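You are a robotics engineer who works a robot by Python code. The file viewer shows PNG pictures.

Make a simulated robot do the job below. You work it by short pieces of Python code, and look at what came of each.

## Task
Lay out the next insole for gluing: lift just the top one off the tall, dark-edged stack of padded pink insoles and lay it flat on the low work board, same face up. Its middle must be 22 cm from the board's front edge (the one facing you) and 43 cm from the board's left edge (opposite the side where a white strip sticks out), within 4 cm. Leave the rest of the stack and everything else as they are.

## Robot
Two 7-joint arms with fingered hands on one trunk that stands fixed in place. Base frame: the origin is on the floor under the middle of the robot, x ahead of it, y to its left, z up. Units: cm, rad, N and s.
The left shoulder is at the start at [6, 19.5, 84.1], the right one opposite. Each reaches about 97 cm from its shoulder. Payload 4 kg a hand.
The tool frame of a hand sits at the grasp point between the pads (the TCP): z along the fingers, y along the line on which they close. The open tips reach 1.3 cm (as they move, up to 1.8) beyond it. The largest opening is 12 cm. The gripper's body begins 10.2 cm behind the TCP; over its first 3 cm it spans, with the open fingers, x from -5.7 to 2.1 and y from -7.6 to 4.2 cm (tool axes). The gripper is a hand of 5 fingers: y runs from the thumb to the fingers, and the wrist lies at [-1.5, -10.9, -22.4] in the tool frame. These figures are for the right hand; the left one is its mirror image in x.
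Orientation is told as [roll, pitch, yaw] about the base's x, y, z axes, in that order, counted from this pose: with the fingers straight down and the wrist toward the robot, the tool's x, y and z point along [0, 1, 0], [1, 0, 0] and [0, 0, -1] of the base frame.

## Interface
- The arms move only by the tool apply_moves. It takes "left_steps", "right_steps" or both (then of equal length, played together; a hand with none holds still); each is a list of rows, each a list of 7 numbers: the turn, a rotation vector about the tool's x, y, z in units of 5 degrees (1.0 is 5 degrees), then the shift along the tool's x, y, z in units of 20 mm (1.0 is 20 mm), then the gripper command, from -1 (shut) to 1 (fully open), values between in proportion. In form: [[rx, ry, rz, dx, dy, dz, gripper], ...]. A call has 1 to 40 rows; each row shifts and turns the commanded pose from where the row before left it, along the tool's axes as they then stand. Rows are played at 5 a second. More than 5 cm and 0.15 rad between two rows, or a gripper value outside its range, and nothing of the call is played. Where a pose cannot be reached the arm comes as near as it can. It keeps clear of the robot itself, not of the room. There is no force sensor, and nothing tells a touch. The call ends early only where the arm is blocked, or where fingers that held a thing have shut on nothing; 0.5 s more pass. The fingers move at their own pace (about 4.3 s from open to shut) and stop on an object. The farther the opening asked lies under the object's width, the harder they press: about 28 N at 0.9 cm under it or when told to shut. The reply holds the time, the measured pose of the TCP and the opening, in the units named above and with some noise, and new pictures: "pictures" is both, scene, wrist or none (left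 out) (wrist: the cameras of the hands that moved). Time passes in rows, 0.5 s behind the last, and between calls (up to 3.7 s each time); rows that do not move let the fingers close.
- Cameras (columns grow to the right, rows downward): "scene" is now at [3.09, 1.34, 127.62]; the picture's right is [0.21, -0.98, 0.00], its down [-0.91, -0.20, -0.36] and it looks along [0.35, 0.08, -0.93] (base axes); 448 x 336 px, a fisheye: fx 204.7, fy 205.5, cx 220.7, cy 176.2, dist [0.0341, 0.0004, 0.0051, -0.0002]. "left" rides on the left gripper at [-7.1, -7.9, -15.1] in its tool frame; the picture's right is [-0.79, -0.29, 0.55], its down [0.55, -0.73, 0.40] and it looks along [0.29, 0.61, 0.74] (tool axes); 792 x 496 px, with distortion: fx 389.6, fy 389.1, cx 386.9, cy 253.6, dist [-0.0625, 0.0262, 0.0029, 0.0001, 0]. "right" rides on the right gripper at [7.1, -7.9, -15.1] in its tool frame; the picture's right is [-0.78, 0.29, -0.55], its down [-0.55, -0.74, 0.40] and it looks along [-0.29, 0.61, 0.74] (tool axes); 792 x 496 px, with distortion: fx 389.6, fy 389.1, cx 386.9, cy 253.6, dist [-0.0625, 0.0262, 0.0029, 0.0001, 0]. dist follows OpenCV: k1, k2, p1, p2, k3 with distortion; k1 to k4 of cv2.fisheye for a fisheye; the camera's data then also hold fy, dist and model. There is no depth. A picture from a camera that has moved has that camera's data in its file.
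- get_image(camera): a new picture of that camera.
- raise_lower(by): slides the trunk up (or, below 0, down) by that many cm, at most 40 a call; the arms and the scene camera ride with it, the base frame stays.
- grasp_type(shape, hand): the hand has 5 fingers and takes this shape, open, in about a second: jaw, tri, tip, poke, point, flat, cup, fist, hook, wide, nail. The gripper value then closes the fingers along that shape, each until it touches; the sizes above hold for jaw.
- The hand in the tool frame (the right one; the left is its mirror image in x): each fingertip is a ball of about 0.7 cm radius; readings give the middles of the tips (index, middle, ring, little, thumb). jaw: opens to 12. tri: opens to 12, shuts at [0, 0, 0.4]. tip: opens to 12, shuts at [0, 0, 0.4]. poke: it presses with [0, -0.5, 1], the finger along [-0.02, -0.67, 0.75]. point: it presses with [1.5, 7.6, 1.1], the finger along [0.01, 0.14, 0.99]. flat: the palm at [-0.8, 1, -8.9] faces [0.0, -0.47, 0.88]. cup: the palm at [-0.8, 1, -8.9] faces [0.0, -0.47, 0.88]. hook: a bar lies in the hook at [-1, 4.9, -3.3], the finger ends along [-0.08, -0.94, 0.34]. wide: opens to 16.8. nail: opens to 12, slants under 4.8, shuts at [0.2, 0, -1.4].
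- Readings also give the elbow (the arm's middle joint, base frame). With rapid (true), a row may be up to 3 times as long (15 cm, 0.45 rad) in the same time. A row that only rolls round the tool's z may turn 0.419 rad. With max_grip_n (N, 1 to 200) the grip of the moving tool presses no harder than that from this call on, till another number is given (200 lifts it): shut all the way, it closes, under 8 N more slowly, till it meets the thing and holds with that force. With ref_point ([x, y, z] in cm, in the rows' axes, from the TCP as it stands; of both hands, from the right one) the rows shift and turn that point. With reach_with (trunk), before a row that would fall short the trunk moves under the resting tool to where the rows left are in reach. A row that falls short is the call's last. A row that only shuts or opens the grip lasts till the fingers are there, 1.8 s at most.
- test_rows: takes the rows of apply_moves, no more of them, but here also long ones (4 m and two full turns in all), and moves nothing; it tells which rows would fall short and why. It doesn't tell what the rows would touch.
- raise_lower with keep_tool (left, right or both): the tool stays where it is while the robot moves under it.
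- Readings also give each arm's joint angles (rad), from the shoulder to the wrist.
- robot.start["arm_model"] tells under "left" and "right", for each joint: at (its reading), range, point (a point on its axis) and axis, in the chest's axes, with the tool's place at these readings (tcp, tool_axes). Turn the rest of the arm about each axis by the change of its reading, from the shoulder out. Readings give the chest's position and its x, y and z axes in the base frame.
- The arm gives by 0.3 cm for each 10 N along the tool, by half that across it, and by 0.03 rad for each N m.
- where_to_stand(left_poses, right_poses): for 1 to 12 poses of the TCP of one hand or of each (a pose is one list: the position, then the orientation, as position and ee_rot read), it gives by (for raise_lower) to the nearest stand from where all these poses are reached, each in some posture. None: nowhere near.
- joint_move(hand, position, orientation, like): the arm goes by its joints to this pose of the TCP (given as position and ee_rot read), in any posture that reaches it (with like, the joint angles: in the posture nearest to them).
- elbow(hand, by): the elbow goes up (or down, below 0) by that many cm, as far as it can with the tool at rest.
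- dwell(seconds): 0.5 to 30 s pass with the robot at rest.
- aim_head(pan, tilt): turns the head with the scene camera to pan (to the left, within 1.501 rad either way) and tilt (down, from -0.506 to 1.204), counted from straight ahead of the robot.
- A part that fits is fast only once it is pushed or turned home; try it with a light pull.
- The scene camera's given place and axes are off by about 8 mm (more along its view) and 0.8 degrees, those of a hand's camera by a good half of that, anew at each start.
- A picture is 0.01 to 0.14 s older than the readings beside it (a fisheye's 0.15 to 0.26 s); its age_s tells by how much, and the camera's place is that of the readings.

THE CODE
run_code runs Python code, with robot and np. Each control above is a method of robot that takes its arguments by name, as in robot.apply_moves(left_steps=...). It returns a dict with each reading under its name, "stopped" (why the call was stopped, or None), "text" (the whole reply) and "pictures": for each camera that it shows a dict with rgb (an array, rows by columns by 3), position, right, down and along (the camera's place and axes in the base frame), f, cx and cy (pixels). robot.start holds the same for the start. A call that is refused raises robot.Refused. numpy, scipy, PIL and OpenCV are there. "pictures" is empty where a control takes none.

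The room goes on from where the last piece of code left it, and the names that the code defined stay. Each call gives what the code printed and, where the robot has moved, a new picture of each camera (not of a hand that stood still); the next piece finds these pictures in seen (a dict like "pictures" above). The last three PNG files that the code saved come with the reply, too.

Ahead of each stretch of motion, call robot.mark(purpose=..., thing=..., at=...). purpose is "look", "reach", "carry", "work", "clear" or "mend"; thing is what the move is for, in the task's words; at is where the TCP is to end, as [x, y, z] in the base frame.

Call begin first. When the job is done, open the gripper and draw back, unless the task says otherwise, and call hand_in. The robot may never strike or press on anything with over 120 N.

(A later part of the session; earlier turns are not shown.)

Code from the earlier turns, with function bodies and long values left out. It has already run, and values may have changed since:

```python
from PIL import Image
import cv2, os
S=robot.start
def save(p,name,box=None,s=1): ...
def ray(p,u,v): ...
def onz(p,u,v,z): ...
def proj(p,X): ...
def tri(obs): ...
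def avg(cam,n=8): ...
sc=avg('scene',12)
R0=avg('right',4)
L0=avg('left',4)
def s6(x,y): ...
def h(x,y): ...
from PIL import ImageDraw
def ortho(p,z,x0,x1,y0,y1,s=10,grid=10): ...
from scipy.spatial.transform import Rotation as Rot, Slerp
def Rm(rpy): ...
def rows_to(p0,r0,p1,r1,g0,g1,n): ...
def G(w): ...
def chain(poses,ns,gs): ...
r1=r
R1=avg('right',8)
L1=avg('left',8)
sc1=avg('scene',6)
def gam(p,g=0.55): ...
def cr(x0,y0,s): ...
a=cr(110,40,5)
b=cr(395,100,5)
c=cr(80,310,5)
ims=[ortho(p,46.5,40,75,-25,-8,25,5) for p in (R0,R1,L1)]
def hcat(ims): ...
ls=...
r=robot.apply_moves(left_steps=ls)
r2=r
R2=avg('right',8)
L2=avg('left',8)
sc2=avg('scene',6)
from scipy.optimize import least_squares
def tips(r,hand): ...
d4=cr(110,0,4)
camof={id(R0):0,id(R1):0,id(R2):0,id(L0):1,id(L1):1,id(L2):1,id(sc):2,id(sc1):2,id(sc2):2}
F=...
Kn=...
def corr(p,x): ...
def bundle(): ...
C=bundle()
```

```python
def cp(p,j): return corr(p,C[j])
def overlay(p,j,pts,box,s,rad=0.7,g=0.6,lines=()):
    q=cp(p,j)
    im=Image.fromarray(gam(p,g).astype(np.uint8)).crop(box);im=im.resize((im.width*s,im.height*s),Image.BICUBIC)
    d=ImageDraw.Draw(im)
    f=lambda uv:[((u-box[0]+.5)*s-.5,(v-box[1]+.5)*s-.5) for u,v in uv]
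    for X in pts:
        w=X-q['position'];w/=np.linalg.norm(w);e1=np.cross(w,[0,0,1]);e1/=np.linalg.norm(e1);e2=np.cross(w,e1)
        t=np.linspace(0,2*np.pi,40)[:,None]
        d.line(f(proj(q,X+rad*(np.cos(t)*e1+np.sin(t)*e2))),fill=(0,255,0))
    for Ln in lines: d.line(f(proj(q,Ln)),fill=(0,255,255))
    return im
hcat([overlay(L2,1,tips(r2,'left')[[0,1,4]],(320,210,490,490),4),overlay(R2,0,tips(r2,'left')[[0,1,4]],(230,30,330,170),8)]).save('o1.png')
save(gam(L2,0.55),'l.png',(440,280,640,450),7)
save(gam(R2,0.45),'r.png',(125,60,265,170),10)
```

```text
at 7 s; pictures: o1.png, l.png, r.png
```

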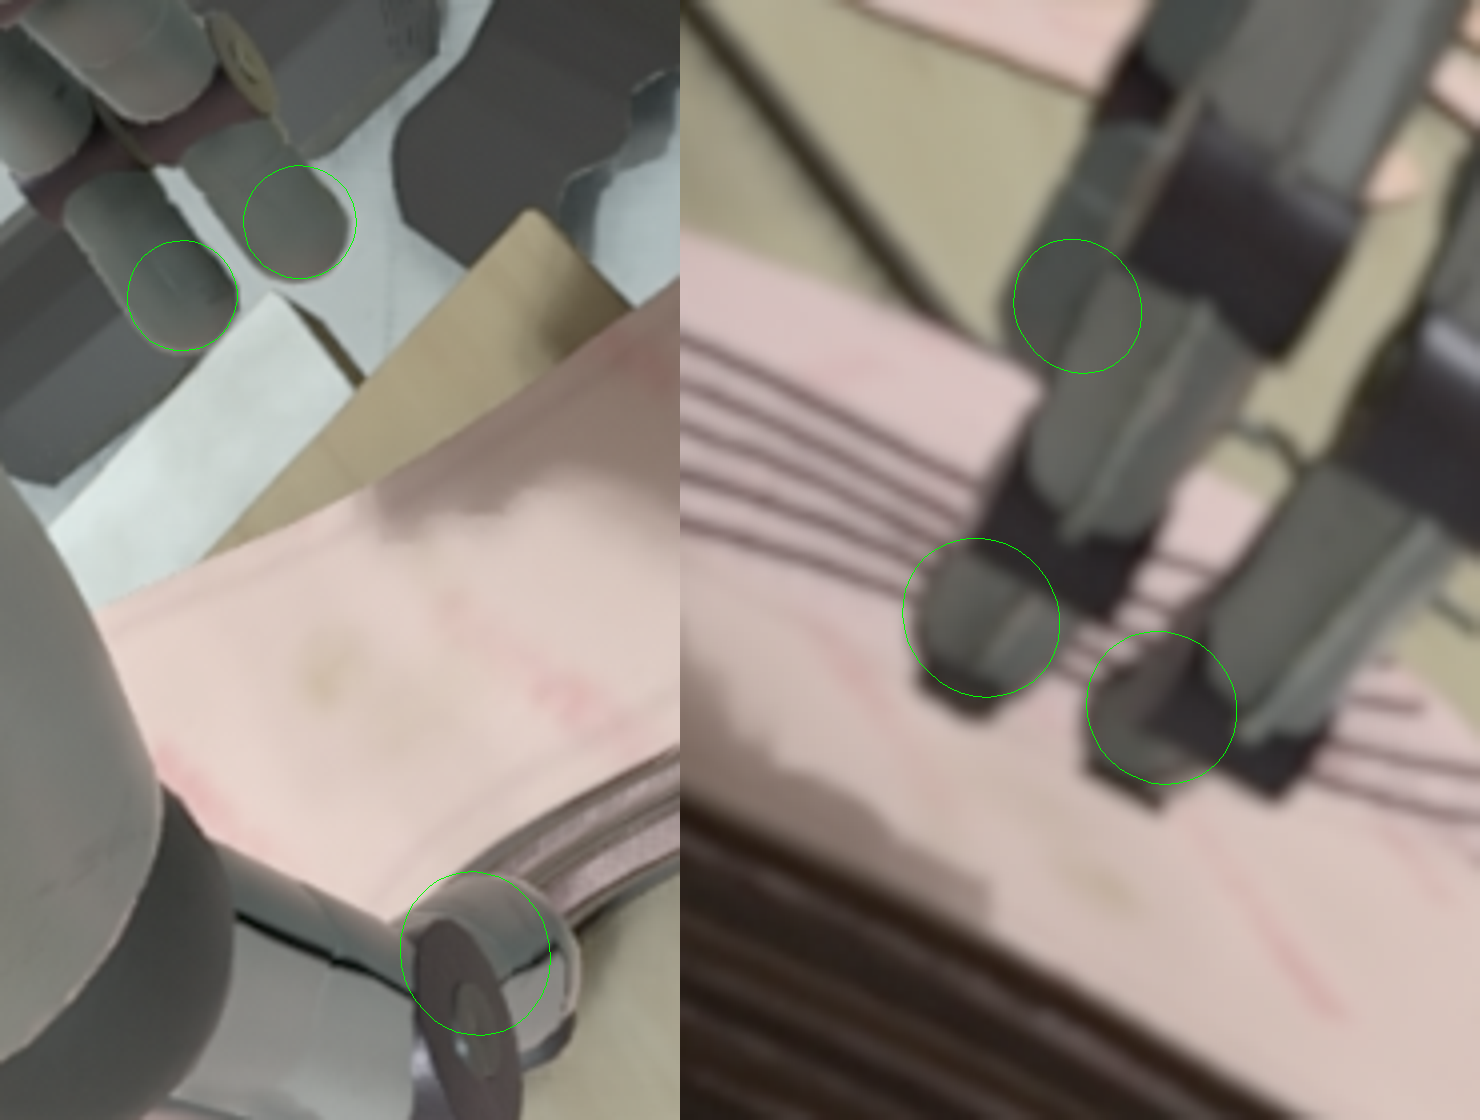

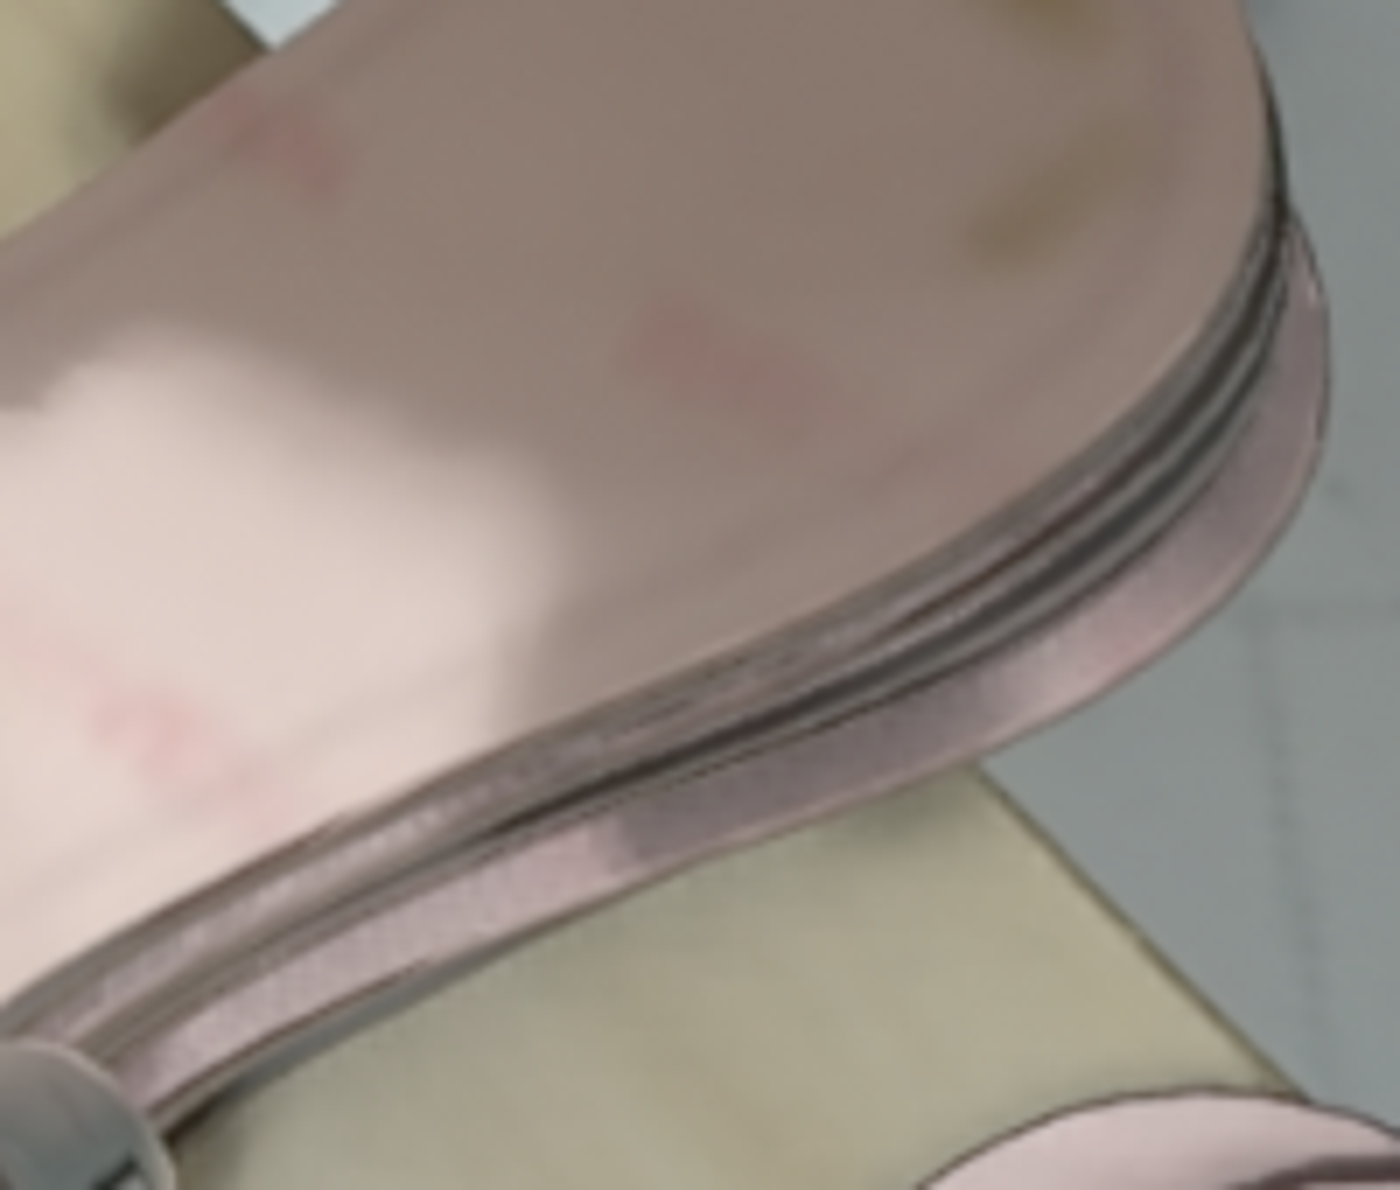

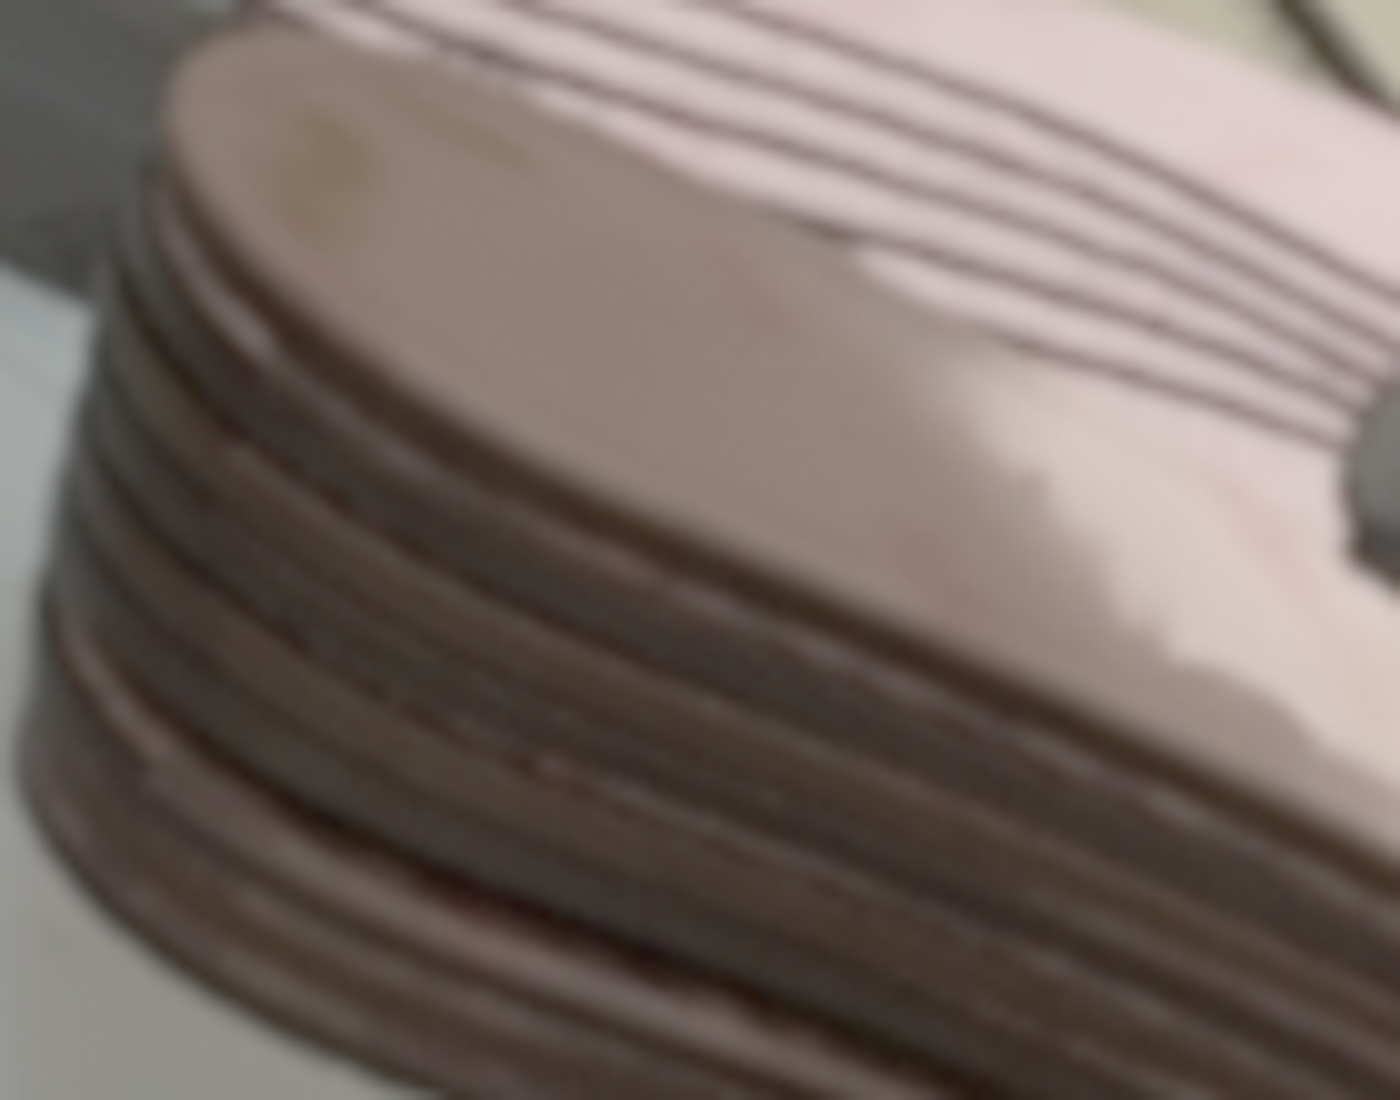

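```python
e4=cr(320,210,4);e8=cr(230,30,8)
Kn[0]=(L2,e4(294,225),tips(r2,'left')[0]);Kn[1]=(L2,e4(183,297),tips(r2,'left')[1])
Kn[5]=(R2,e8(987-680,625),tips(r2,'left')[0]);Kn[6]=(R2,e8(1157-680,718),tips(r2,'left')[1])
Kn.append((L2,e4(492,955),tips(r2,'left')[4]));Kn.append((R2,e8(1067-680,310),tips(r2,'left')[4]))
F['stain'][0]=(R1,*a(861,503));F['stain'][4]=(R2,*e8(1105-680,885));F['stain'][3]=(L2,*e4(323,676))
C=bundle()
# outline of the top insole from L1
ZT=46.0
o=ortho(cp(L1,1),ZT,42,72,-25,-9,40,0);A=np.array(o).astype(int)
m=((A[...,0]>150)&(A[...,0]-A[...,1]>18)&(A[...,0]-A[...,2]>25)&(A[...,1]-A[...,2]<25)).astype(np.uint8)
m=cv2.morphologyEx(m,cv2.MORPH_OPEN,np.ones((13,13),np.uint8))
cs,_=cv2.findContours(m,cv2.RETR_EXTERNAL,cv2.CHAIN_APPROX_NONE);ct=max(cs,key=cv2.contourArea)[:,0]
OUT=np.stack([72-ct[:,1]/40,-9-ct[:,0]/40,np.full(len(ct),ZT)],1)
M=cv2.moments(ct);CEN=np.array([72-M['m01']/M['m00']/40,-9-M['m10']/M['m00']/40]);print('centroid',CEN,cv2.minAreaRect(OUT[:,:2].astype(np.float32)))
ims=[]
for p,j in((L1,1),(L2,1),(R2,0)):
    o=ortho(cp(p,j),ZT,42,72,-24,-11,36,5);d=ImageDraw.Draw(o)
    d.line([((-11-y)*36,(72-x)*36) for x,y,z in OUT[::5]],fill=(0,255,0))
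    for X in tips(r2,'left')[[0,1,4]]:
        u,v=(-11-X[1])*36,(72-X[0])*36;d.ellipse([u-25,v-25,u+25,v+25],outline=(255,0,0))
    ims.append(o)
hcat(ims).save('o1.png')
def side(p,j,pts,z0,z1,s=60):
    zs=np.arange(z1,z0,-1/s)
    P=np.array([[ [x,y,z] for x,y in pts] for z in zs]).reshape(-1,3)
    uv=proj(cp(p,j),P).astype(np.float32).reshape(len(zs),len(pts),2)
    im=Image.fromarray(cv2.remap(gam(p,.5).astype(np.uint8),uv[...,0],uv[...,1],cv2.INTER_CUBIC));d=ImageDraw.Draw(im)
    for z in np.arange(z0,z1,.5): d.line([(0,(z1-z)*s),(25,(z1-z)*s)],fill=(0,255,0));d.text((27,(z1-z)*s-5),str(z),fill=(0,255,0))
    return im
xs=np.arange(46,64,1/60)
yr=np.array([OUT[abs(OUT[:,0]-x)<.03,1].min() for x in xs]);yl=np.array([OUT[abs(OUT[:,0]-x)<.03,1].max() for x in xs])
from scipy.ndimage import gaussian_filter1d as gf
yr=gf(yr,15,mode='nearest');yl=gf(yl,15,mode='nearest')
side(R1,0,list(zip(xs,yr)),39,47).save('r.png');side(L1,1,list(zip(xs,yl)),39,47).save('l.png')
for i in range(0,len(xs),60): print(xs[i].round(1),yl[i].round(2),yr[i].round(2))
```

```text
stain [ 56.29 -17.91  45.97] [[1.4, -0.0], [0.1, -0.1], [0.3, 1.0], [1.0, 0.5], [0.6, 0.1]]
text [ 59.07 -18.9   45.98] [[0.1, -0.0], [-0.1, 0.1], [-0.1, 0.2], [0.1, 0.1]]
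corner [ 50.09 -25.08  39.81] [[-0.2, -0.0], [-0.1, 0.3], [-0.4, -0.1], [-0.0, -0.1], [-0.1, 0.0]]
heel [ 46.03 -14.97  45.96] [[0.9, 0.3], [0.3, 0.3], [0.8, -0.7], [0.9, 0.4]]
heel2 [ 47.38 -14.05  45.96] [[0.1, 0.1], [-0.5, 0.2], [-0.7, -0.4]]
stripf [ 55.15 -28.53  39.11] [[-0.2, 0.0], [0.1, -0.1]]
scrap1 [80.29 13.68 39.77] [[-0.3, 0.2], [-0.2, -0.8], [0.0, 0.0], [-0.3, 0.4]]
scrap2 [75.73  9.4  39.83] [[-0.1, -0.2], [-0.2, 0.6], [-0.5, -0.5], [0.1, -0.0]]
br [147.58 -23.3   34.47] [[-0.0, -0.0], [0.0, -0.0]]
strip [ 87.99 -28.45  38.07] [[0.0, -0.6], [0.7, -0.2]]
known [ 51.96 -20.68  49.7 ] [ 2.3 -0.6]
known [ 53.72 -21.14  49.79] [ 0.6 -0.2]
known [ 48.44 -45.    48.33] [0.9 1.8]
known [57.43  0.07 61.67] [-2.1  0.4]
known [58.77  1.01 61.67] [-0.8  0.3]
known [ 51.96 -20.68  49.7 ] [-0.8 -1.1]
known [ 53.72 -21.14  49.79] [ 0.5 -1.5]
known [ 71.53 -18.71  65.4 ] [-0.5 -0.1]
known [ 71.63 -20.42  65.34] [-1.1 -0.6]
known [ 71.69 -22.14  65.74] [-1.4  0.7]
known [ 55.03 -12.78  49.9 ] [-2.7  0.1]
known [ 55.03 -12.78  49.9 ] [ 1.3 -0.7]
[[-1.100e-02  9.000e-03 -7.000e-03  1.790e-01  2.870e-01 -4.000e-02]
 [-2.000e-03  8.000e-03 -6.000e-03 -2.980e-01  2.090e-01  1.462e+00]
 [ 2.000e-03  1.000e-03  3.000e-03  3.900e-02 -3.400e-02  5.000e-02]]
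centroid [ 57.62541088 -17.02613409] ((56.941043853759766, -17.29404067993164), (8.116249084472656, 24.02830696105957), 87.23138427734375)
46.0 -13.26 -17.57
47.0 -12.89 -18.02
48.0 -12.81 -18.28
49.0 -12.95 -18.46
50.0 -13.19 -18.64
51.0 -13.51 -18.8
52.0 -13.83 -18.99
53.0 -14.14 -19.21
54.0 -14.44 -19.36
55.0 -14.67 -19.69
56.0 -14.8 -20.07
57.0 -14.79 -20.46
58.0 -14.51 -20.85
59.0 -14.12 -21.19
60.0 -13.74 -21.48
61.0 -13.55 -21.52
62.0 -13.5 -21.52
63.0 -13.59 -21.4
at 7 s; pictures: o1.png, r.png, l.png
```

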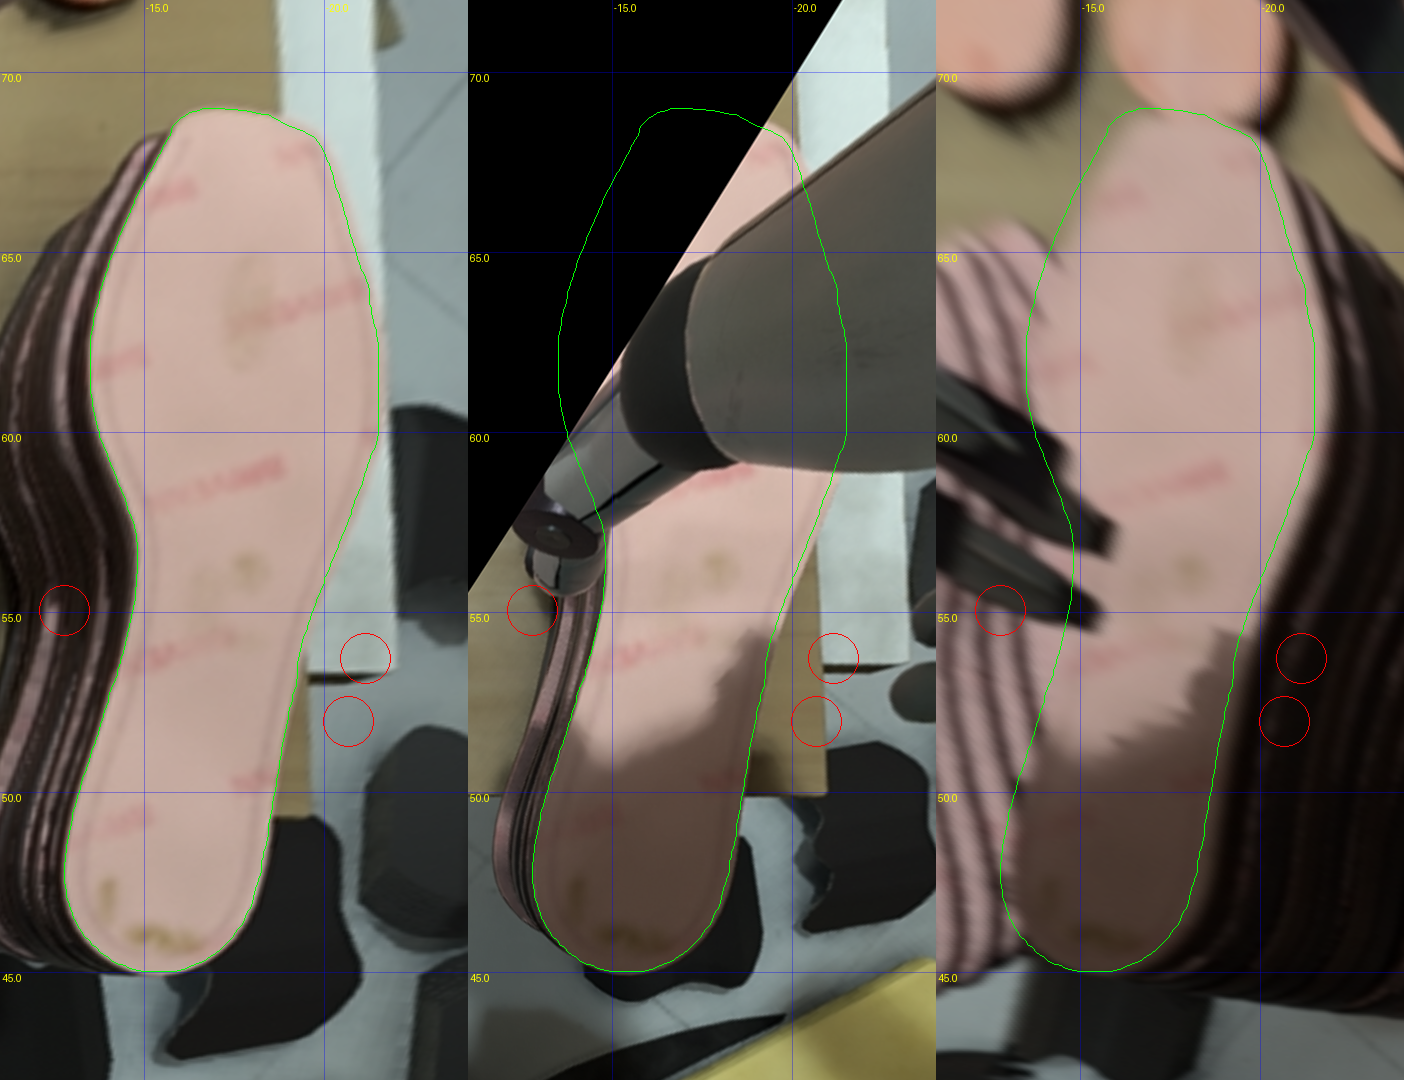

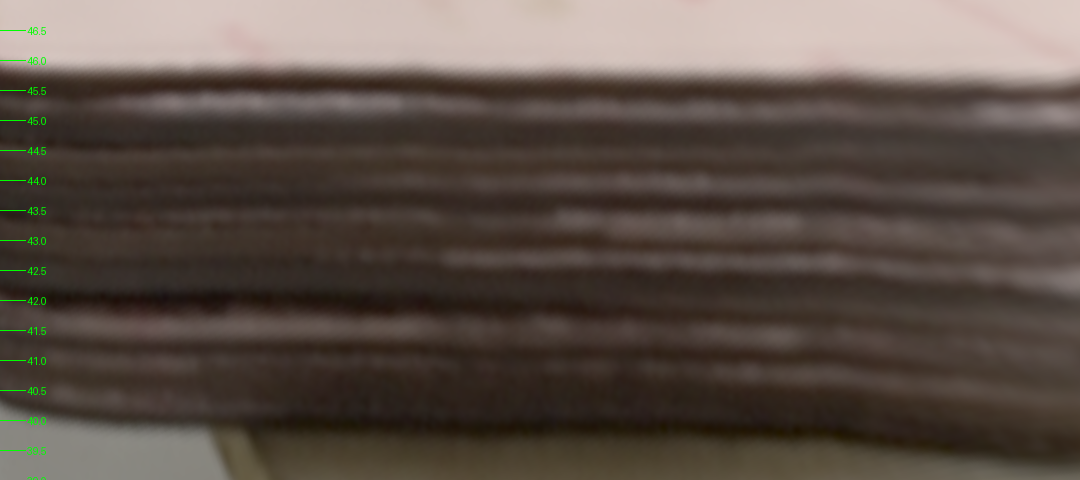

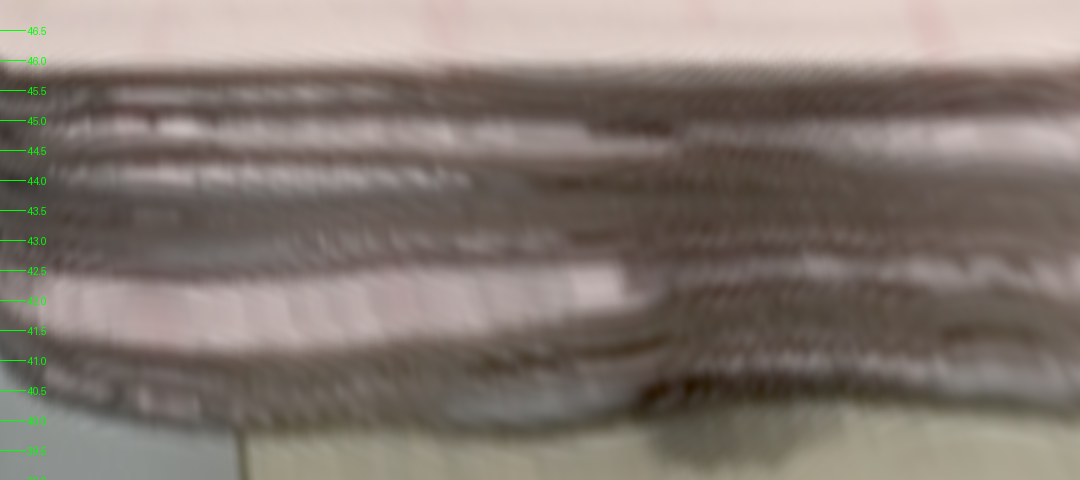

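```python
tgt=[54.65,-17.12,46.38]
robot.mark(purpose='reach',thing='top insole of the tall dark-edged stack',at=tgt)
ls=chain([(r['left_position'],r['left_ee_rot']),([54.62,-17.1,47.4],[0,0,-1.82]),(tgt,[0,0,-1.82])],[3,2],[G(7),G(6.5),G(6.5)])
r=robot.apply_moves(left_steps=ls)
print(r['text'])
r3=r
R3=avg('right',8);L3=avg('left',8)
print(tips(r,'left').round(2))
def chk(Lp,Rp,r,name='o1.png'):
    hcat([overlay(Lp,1,tips(r,'left')[[0,1,4]],(320,210,520,490),4,lines=[OUT[::5]]),overlay(Rp,0,tips(r,'left')[[0,1,4]],(200,60,310,200),8,lines=[OUT[::5]])]).save(name)
chk(L3,R3,r)
```

```text
t: 8.3
left_position: [54.67, -17.16, 46.26]
left_ee_rot: [-0.003, -0.006, -1.822]
left_width: 6.36
left_shape: tri
left_fingertips: [[-0.92, 4.02, 0.5], [0.86, 4.06, 0.46], [2.42, -0.99, -6.55], [3.7, -1.12, -7.3], [0.08, -3.97, 0.35]]
left_joint angles: [-0.003, 1.381, 0.661, 1.442, -0.649, 0.583, -1.023]
left_elbow: [41.1, 18.32, 88.44]
right_position: [52.03, -39.98, 50.88]
right_ee_rot: [-0.002, -0.354, 0.95]
right_width: 12.0
right_shape: jaw
right_fingertips: [[0.59, 6.66, 0.43], [-1.12, 6.76, 0.49], [-2.84, 6.82, 0.1], [-4.32, 6.92, -1.78], [0.0, -6.67, 0.25]]
right_joint angles: [0.918, 0.766, 0.042, 1.827, -2.161, -0.894, 0.426]
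right_elbow: [22.59, -47.42, 98.04]
left joints allow a turn about the tool's z of: [1.222, -1.745]
trunk travel left (down, up): [-26.3, 32.7]
chest position: [0.13, -0.19, 84.08]
chest axes: [[1.0, 0.0, -0.0023], [0.0, 1.0, 0.0016], [0.0023, -0.0016, 1.0]]
head pan, tilt: [0.216, 1.201]
[[ 52.78 -20.83  45.79]
 [ 54.49 -21.31  45.82]
 [ 57.29 -16.77  52.8 ]
 [ 58.56 -16.96  53.54]
 [ 55.73 -13.34  45.89]]
at 8 s; pictures: scene, left, o1.png
```

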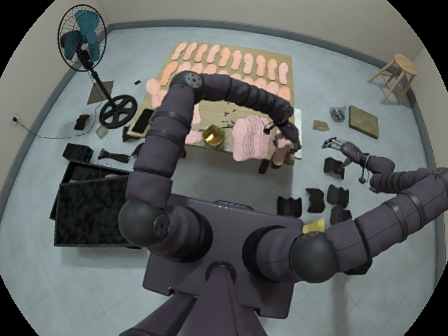

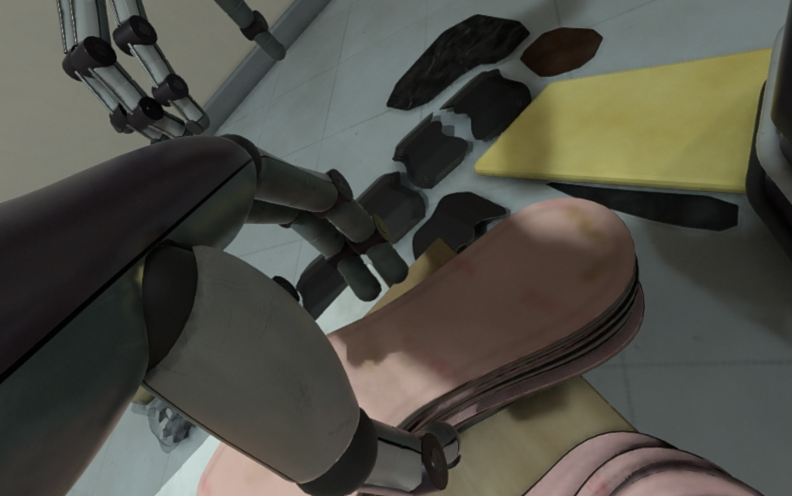

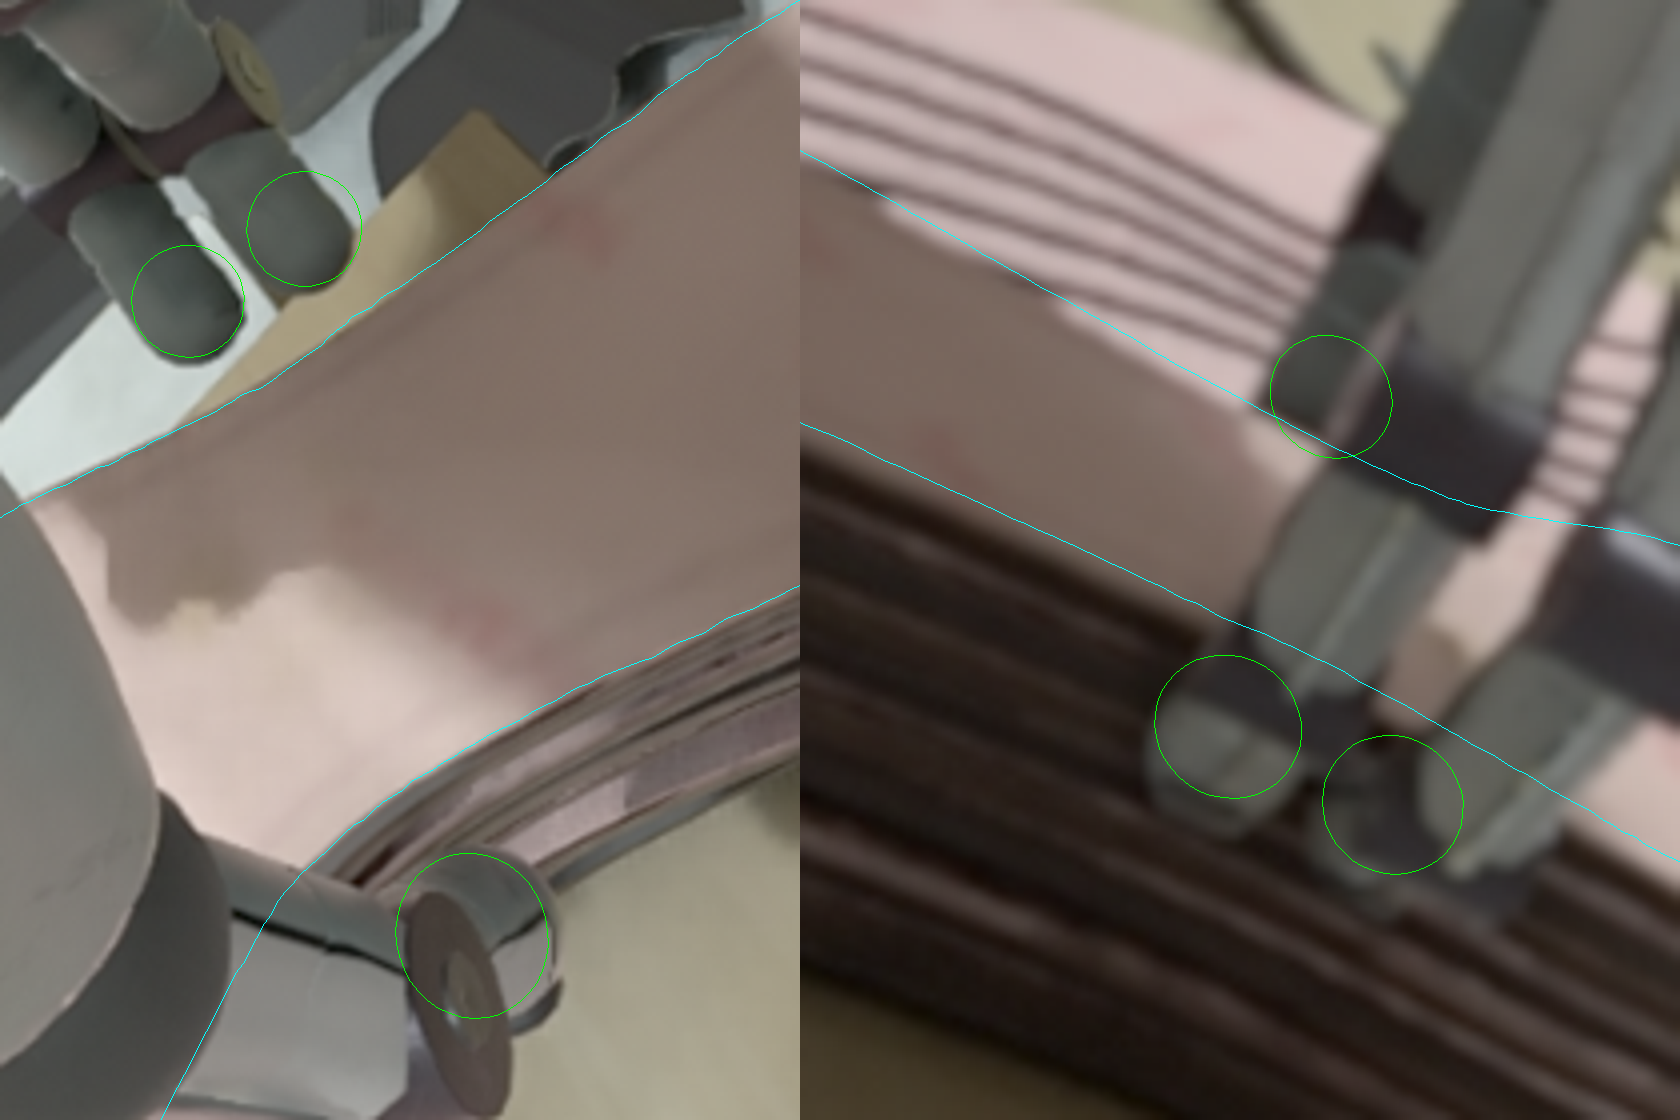

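```python
f8=cr(200,60,8)
qL,qR=cp(L3,1),cp(R3,0)
print('index',tri([(qL,*e4(300,235)),(qR,*f8(422,745))]))
print('middle',tri([(qL,*e4(190,308)),(qR,*f8(580,825))]))
print('mark',tri([(qL,*e4(572,222)),(qR,*f8(145,455))]))
# right edge height: intersect
for z in (45.6,45.7,45.8,45.9,46.0):
    A_=np.array([onz(qL,*e4(*q),z) for q in [(700,60),(600,135),(500,207),(400,285),(300,355),(180,420),(50,488)]])
    B_=np.array([onz(qR,*f8(*q),z) for q in [(100,488),(200,533),(300,578),(380,616),(610,728)]])
    print(z,(B_[:,1]-np.interp(B_[:,0],A_[:,0],A_[:,1])).round(2),B_[:,0].round(1))
save(gam(R3,0.7),'r.png',(215,95,305,185),12)
```

```text
index (array([ 52.84, -20.9 ,  45.63]), [0.06, 0.06])
middle (array([ 54.52, -21.36,  45.6 ]), [0.06, 0.06])
mark (array([ 50.35, -18.04,  45.99]), [0.1, 0.1])
45.6 [0.7  0.72 0.69 0.65 0.78] [49.9 50.9 51.9 52.8 55.3]
45.7 [0.44 0.46 0.44 0.4  0.52] [49.9 50.8 51.9 52.7 55.2]
45.8 [0.19 0.21 0.19 0.14 0.25] [49.8 50.8 51.8 52.6 55.1]
45.9 [-0.07 -0.05 -0.07 -0.11 -0.01] [49.7 50.7 51.7 52.5 55. ]
46.0 [-0.32 -0.3  -0.32 -0.37 -0.28] [49.7 50.6 51.6 52.4 54.9]
at 8 s; pictures: r.png
```

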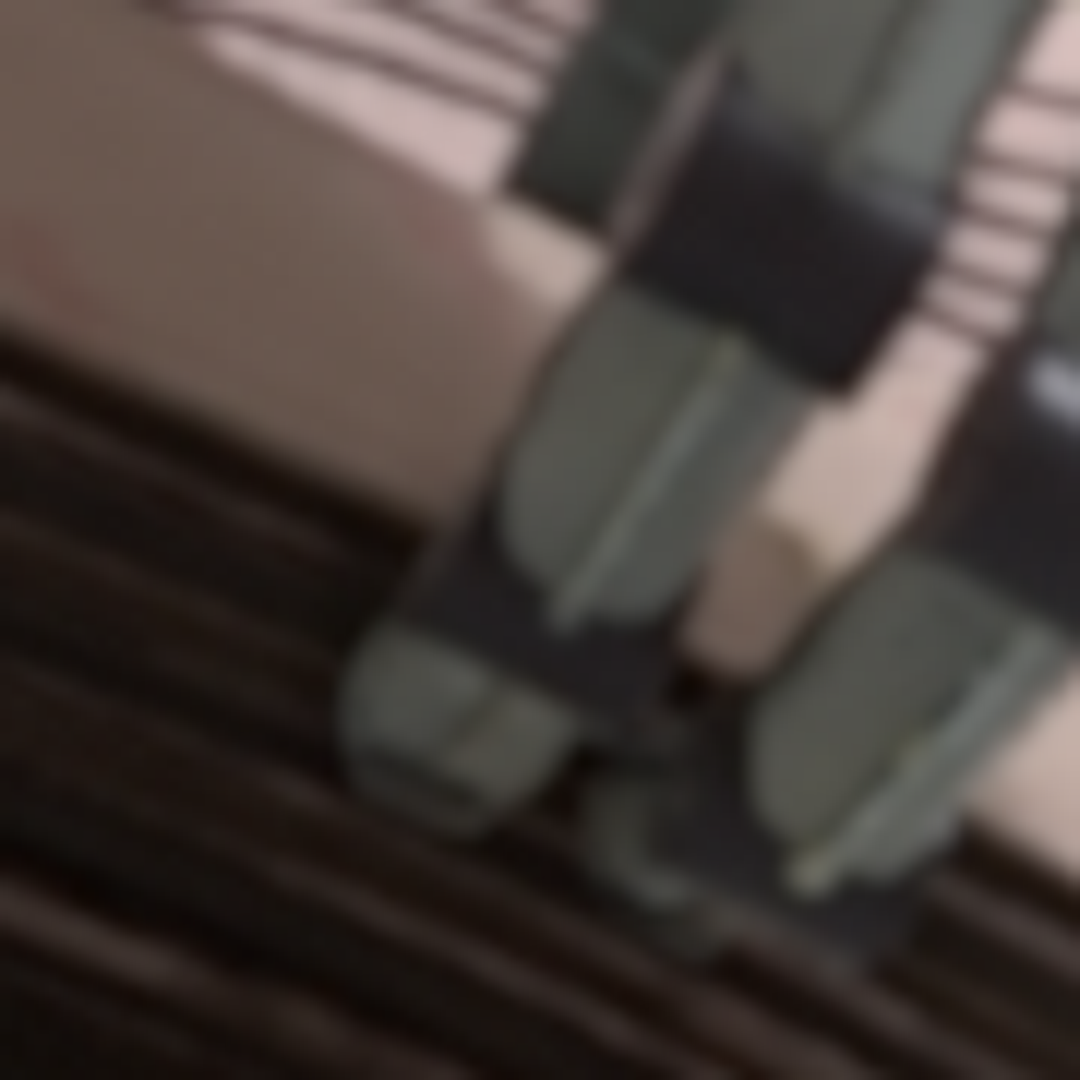

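```python
robot.mark(purpose='reach',thing='top insole of the tall dark-edged stack',at=[54.66,-17.12,46.48])
GH=G(3.8)
r=robot.apply_moves(left_steps=[[0,0,0,0,-0.02,-0.10,G(5.9)],[0,0,0,0,0,0,GH],[0,0,0,0,0,0,GH]],max_grip_n=6)
print(r['text'])
r4=r
R4=avg('right',8);L4=avg('left',8)
print(tips(r,'left').round(2))
chk(L4,R4,r)
```

```text
t: 10.0
left_position: [54.67, -17.15, 46.5]
left_ee_rot: [-0.003, -0.006, -1.822]
left_width: 5.05
left_shape: tri
left_fingertips: [[-0.99, 3.21, 0.51], [0.85, 3.26, 0.49], [2.43, -0.83, -7.6], [3.76, -0.91, -8.21], [-0.1, -3.46, 0.44]]
left_joint angles: [-0.002, 1.374, 0.663, 1.447, -0.648, 0.583, -1.023]
left_elbow: [40.78, 18.56, 88.9]
right_position: [52.03, -39.98, 50.88]
right_ee_rot: [-0.001, -0.354, 0.95]
right_width: 12.0
right_shape: jaw
right_fingertips: [[0.59, 6.66, 0.43], [-1.12, 6.76, 0.49], [-2.84, 6.82, 0.1], [-4.32, 6.92, -1.78], [0.0, -6.67, 0.25]]
right_joint angles: [0.918, 0.766, 0.042, 1.827, -2.161, -0.894, 0.426]
right_elbow: [22.59, -47.42, 98.04]
left joints allow a turn about the tool's z of: [1.222, -1.745]
trunk travel left (down, up): [-26.3, 32.7]
chest position: [0.13, -0.19, 84.08]
chest axes: [[1.0, 0.0, -0.0023], [0.0, 1.0, 0.0016], [0.0023, -0.0016, 1.0]]
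head pan, tilt: [0.216, 1.201]
[[ 52.91 -20.02  46.01]
 [ 54.68 -20.52  46.03]
 [ 57.26 -16.91  54.09]
 [ 58.57 -17.16  54.69]
 [ 55.43 -13.78  46.04]]
at 10 s; pictures: scene, left, o1.png
```

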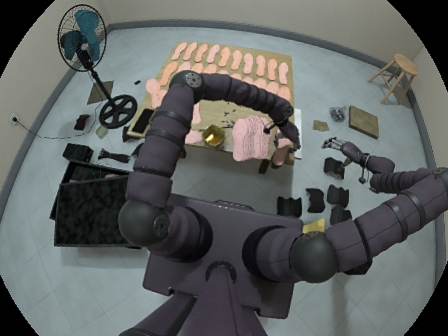

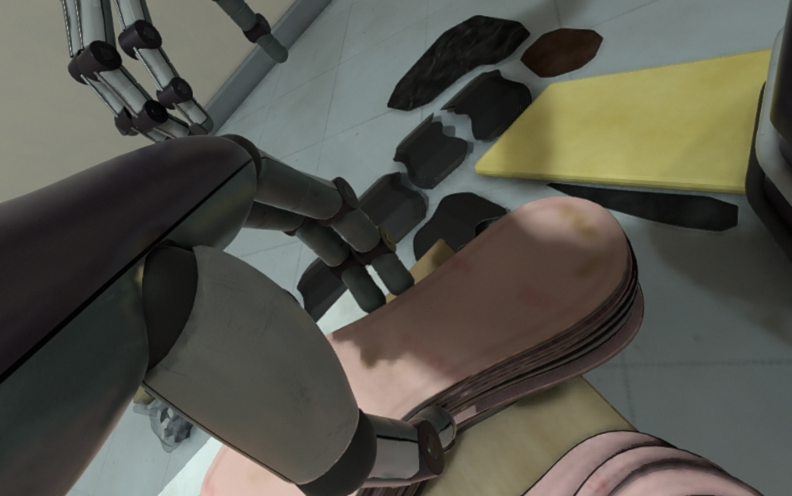

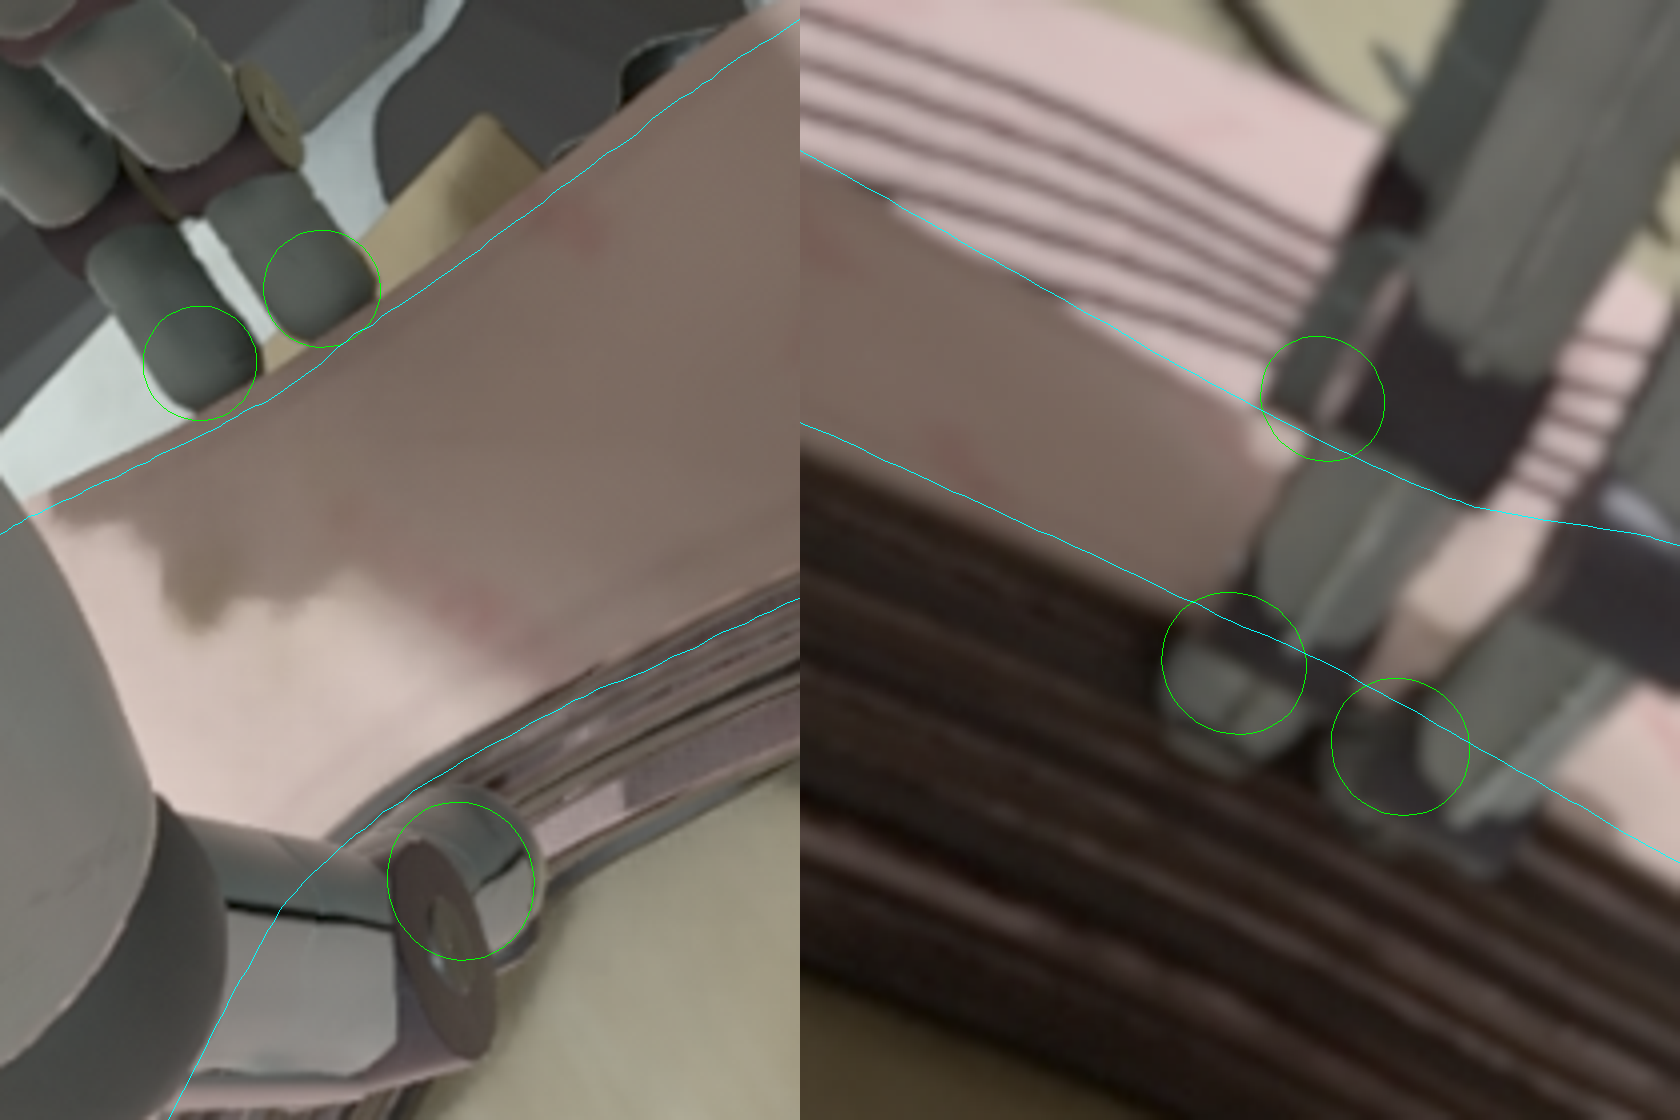

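```python
robot.mark(purpose='carry',thing='top insole',at=[54.67,-17.15,50.0])
r=robot.apply_moves(left_steps=[[0,0,0,0,0,-d/2,GH] for d in (0.3,0.6,0.8,0.9,0.9)])
print(r['text'])
r5=r
R5=avg('right',8);L5=avg('left',8);sc5=avg('scene',6)
save(gam(R5),'r.png',(110,0,420,260),4)
```

```text
t: 11.7
left_position: [54.48, -17.12, 50.0]
left_ee_rot: [-0.003, -0.006, -1.822]
left_width: 3.79
left_shape: tri
left_fingertips: [[-0.81, 2.55, 0.52], [0.85, 2.68, 0.39], [2.39, -0.91, -6.78], [3.71, -1.02, -7.4], [-0.04, -2.67, 0.39]]
left_joint angles: [-0.01, 1.304, 0.681, 1.489, -0.623, 0.606, -0.995]
left_elbow: [40.69, 19.32, 91.18]
right_position: [52.03, -39.98, 50.87]
right_ee_rot: [-0.001, -0.354, 0.95]
right_width: 12.0
right_shape: jaw
right_fingertips: [[0.59, 6.66, 0.43], [-1.12, 6.76, 0.49], [-2.84, 6.82, 0.1], [-4.32, 6.92, -1.78], [0.0, -6.67, 0.25]]
right_joint angles: [0.918, 0.766, 0.042, 1.827, -2.161, -0.894, 0.426]
right_elbow: [22.54, -47.19, 98.22]
left joints allow a turn about the tool's z of: [1.396, -1.745]
trunk travel left (down, up): [-26.3, 32.7]
chest position: [0.13, -0.19, 84.08]
chest axes: [[1.0, 0.0, -0.0022], [0.0, 1.0, 0.0016], [0.0022, -0.0016, 1.0]]
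head pan, tilt: [0.216, 1.201]
stopped in row 5 (left hand): the held thing left the tool; the commanded pose is now the measured one
at 12 s; pictures: scene, left, r.png
```

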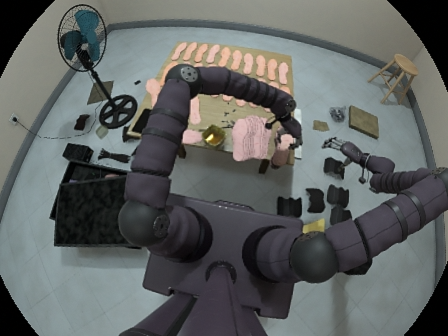

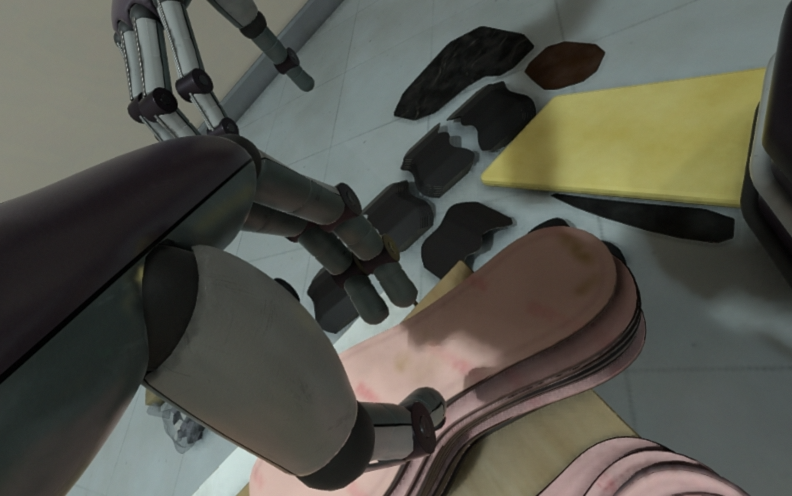

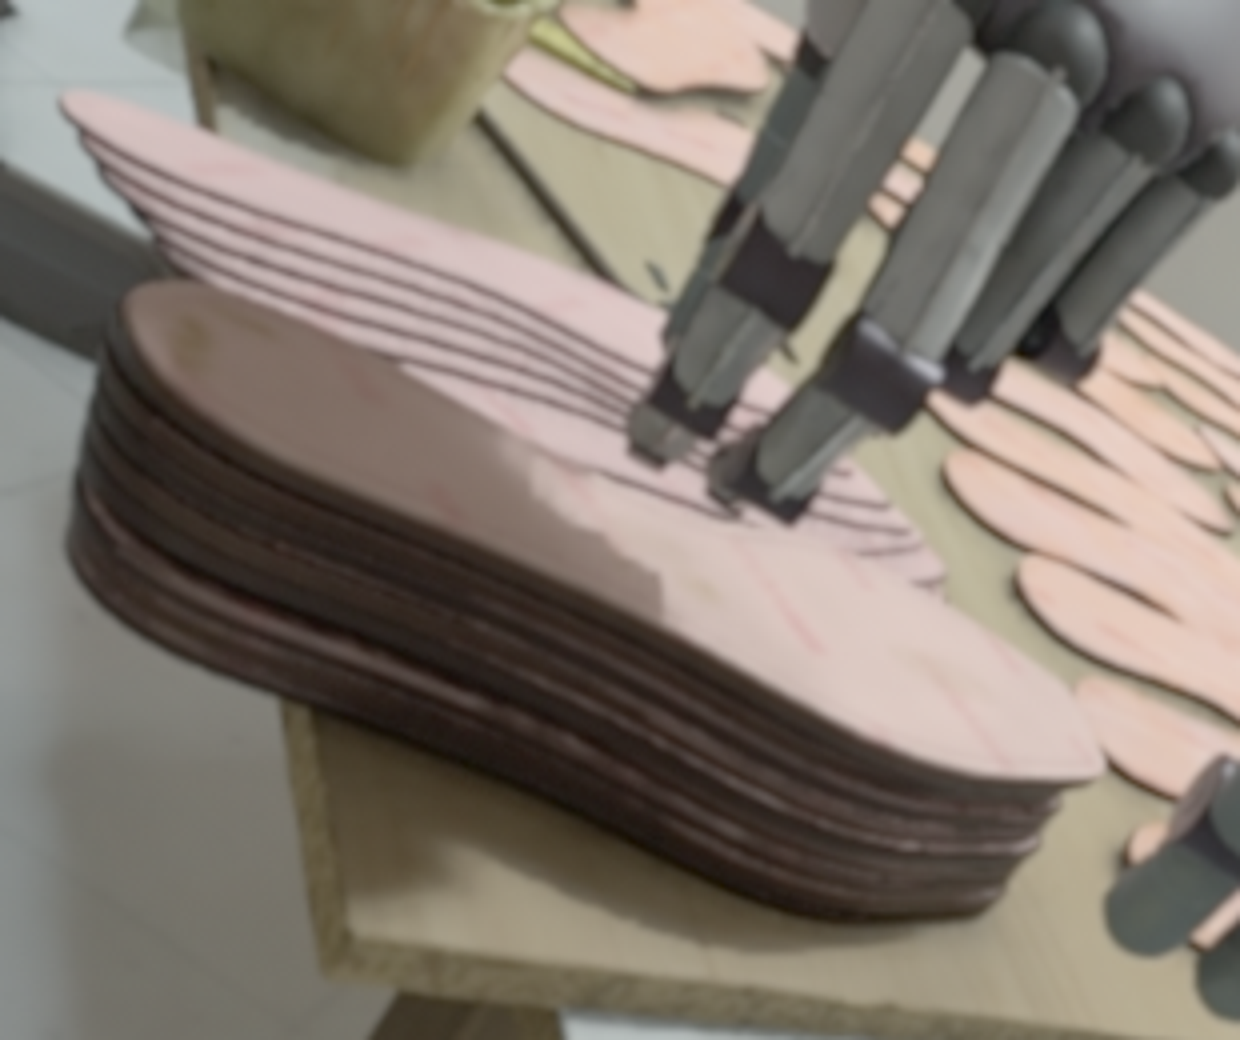

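```python
ims=[]
for p,j,rr in((L3,1,r3),(L4,1,r4),(L5,1,r5),(R5,0,r5)):
    o=ortho(cp(p,j),ZT,43,71,-24,-11,34,5);d=ImageDraw.Draw(o)
    d.line([((-11-y)*34,(71-x)*34) for x,y,z in OUT[::5]],fill=(0,255,0))
    for X in tips(rr,'left')[[0,1,4]]:
        u,v=(-11-X[1])*34,(71-X[0])*34;d.ellipse([u-24,v-24,u+24,v+24],outline=(255,0,0))
    ims.append(o)
hcat(ims).save('o1.png')
save(gam(L5,.6),'l.png',(300,210,660,496),4)
hcat([Image.fromarray(gam(p,.5).astype(np.uint8)).crop((120,50,400,240)).resize((840,570),Image.BICUBIC) for p in (R3,R4)]).save('r.png')
qL,qR=cp(L4,1),cp(R4,0)
print('index',tri([(qL,*e4(320,292)),(qR,*f8(432,685))]))
print('mark',tri([(qL,*e4(565,222)),(qR,*f8(150,455))]))
```

```text
index (array([ 52.97, -20.12,  45.84]), [0.02, 0.02])
mark (array([ 50.27, -18.2 ,  46.11]), [0.05, 0.05])
at 12 s; pictures: o1.png, l.png, r.png
```

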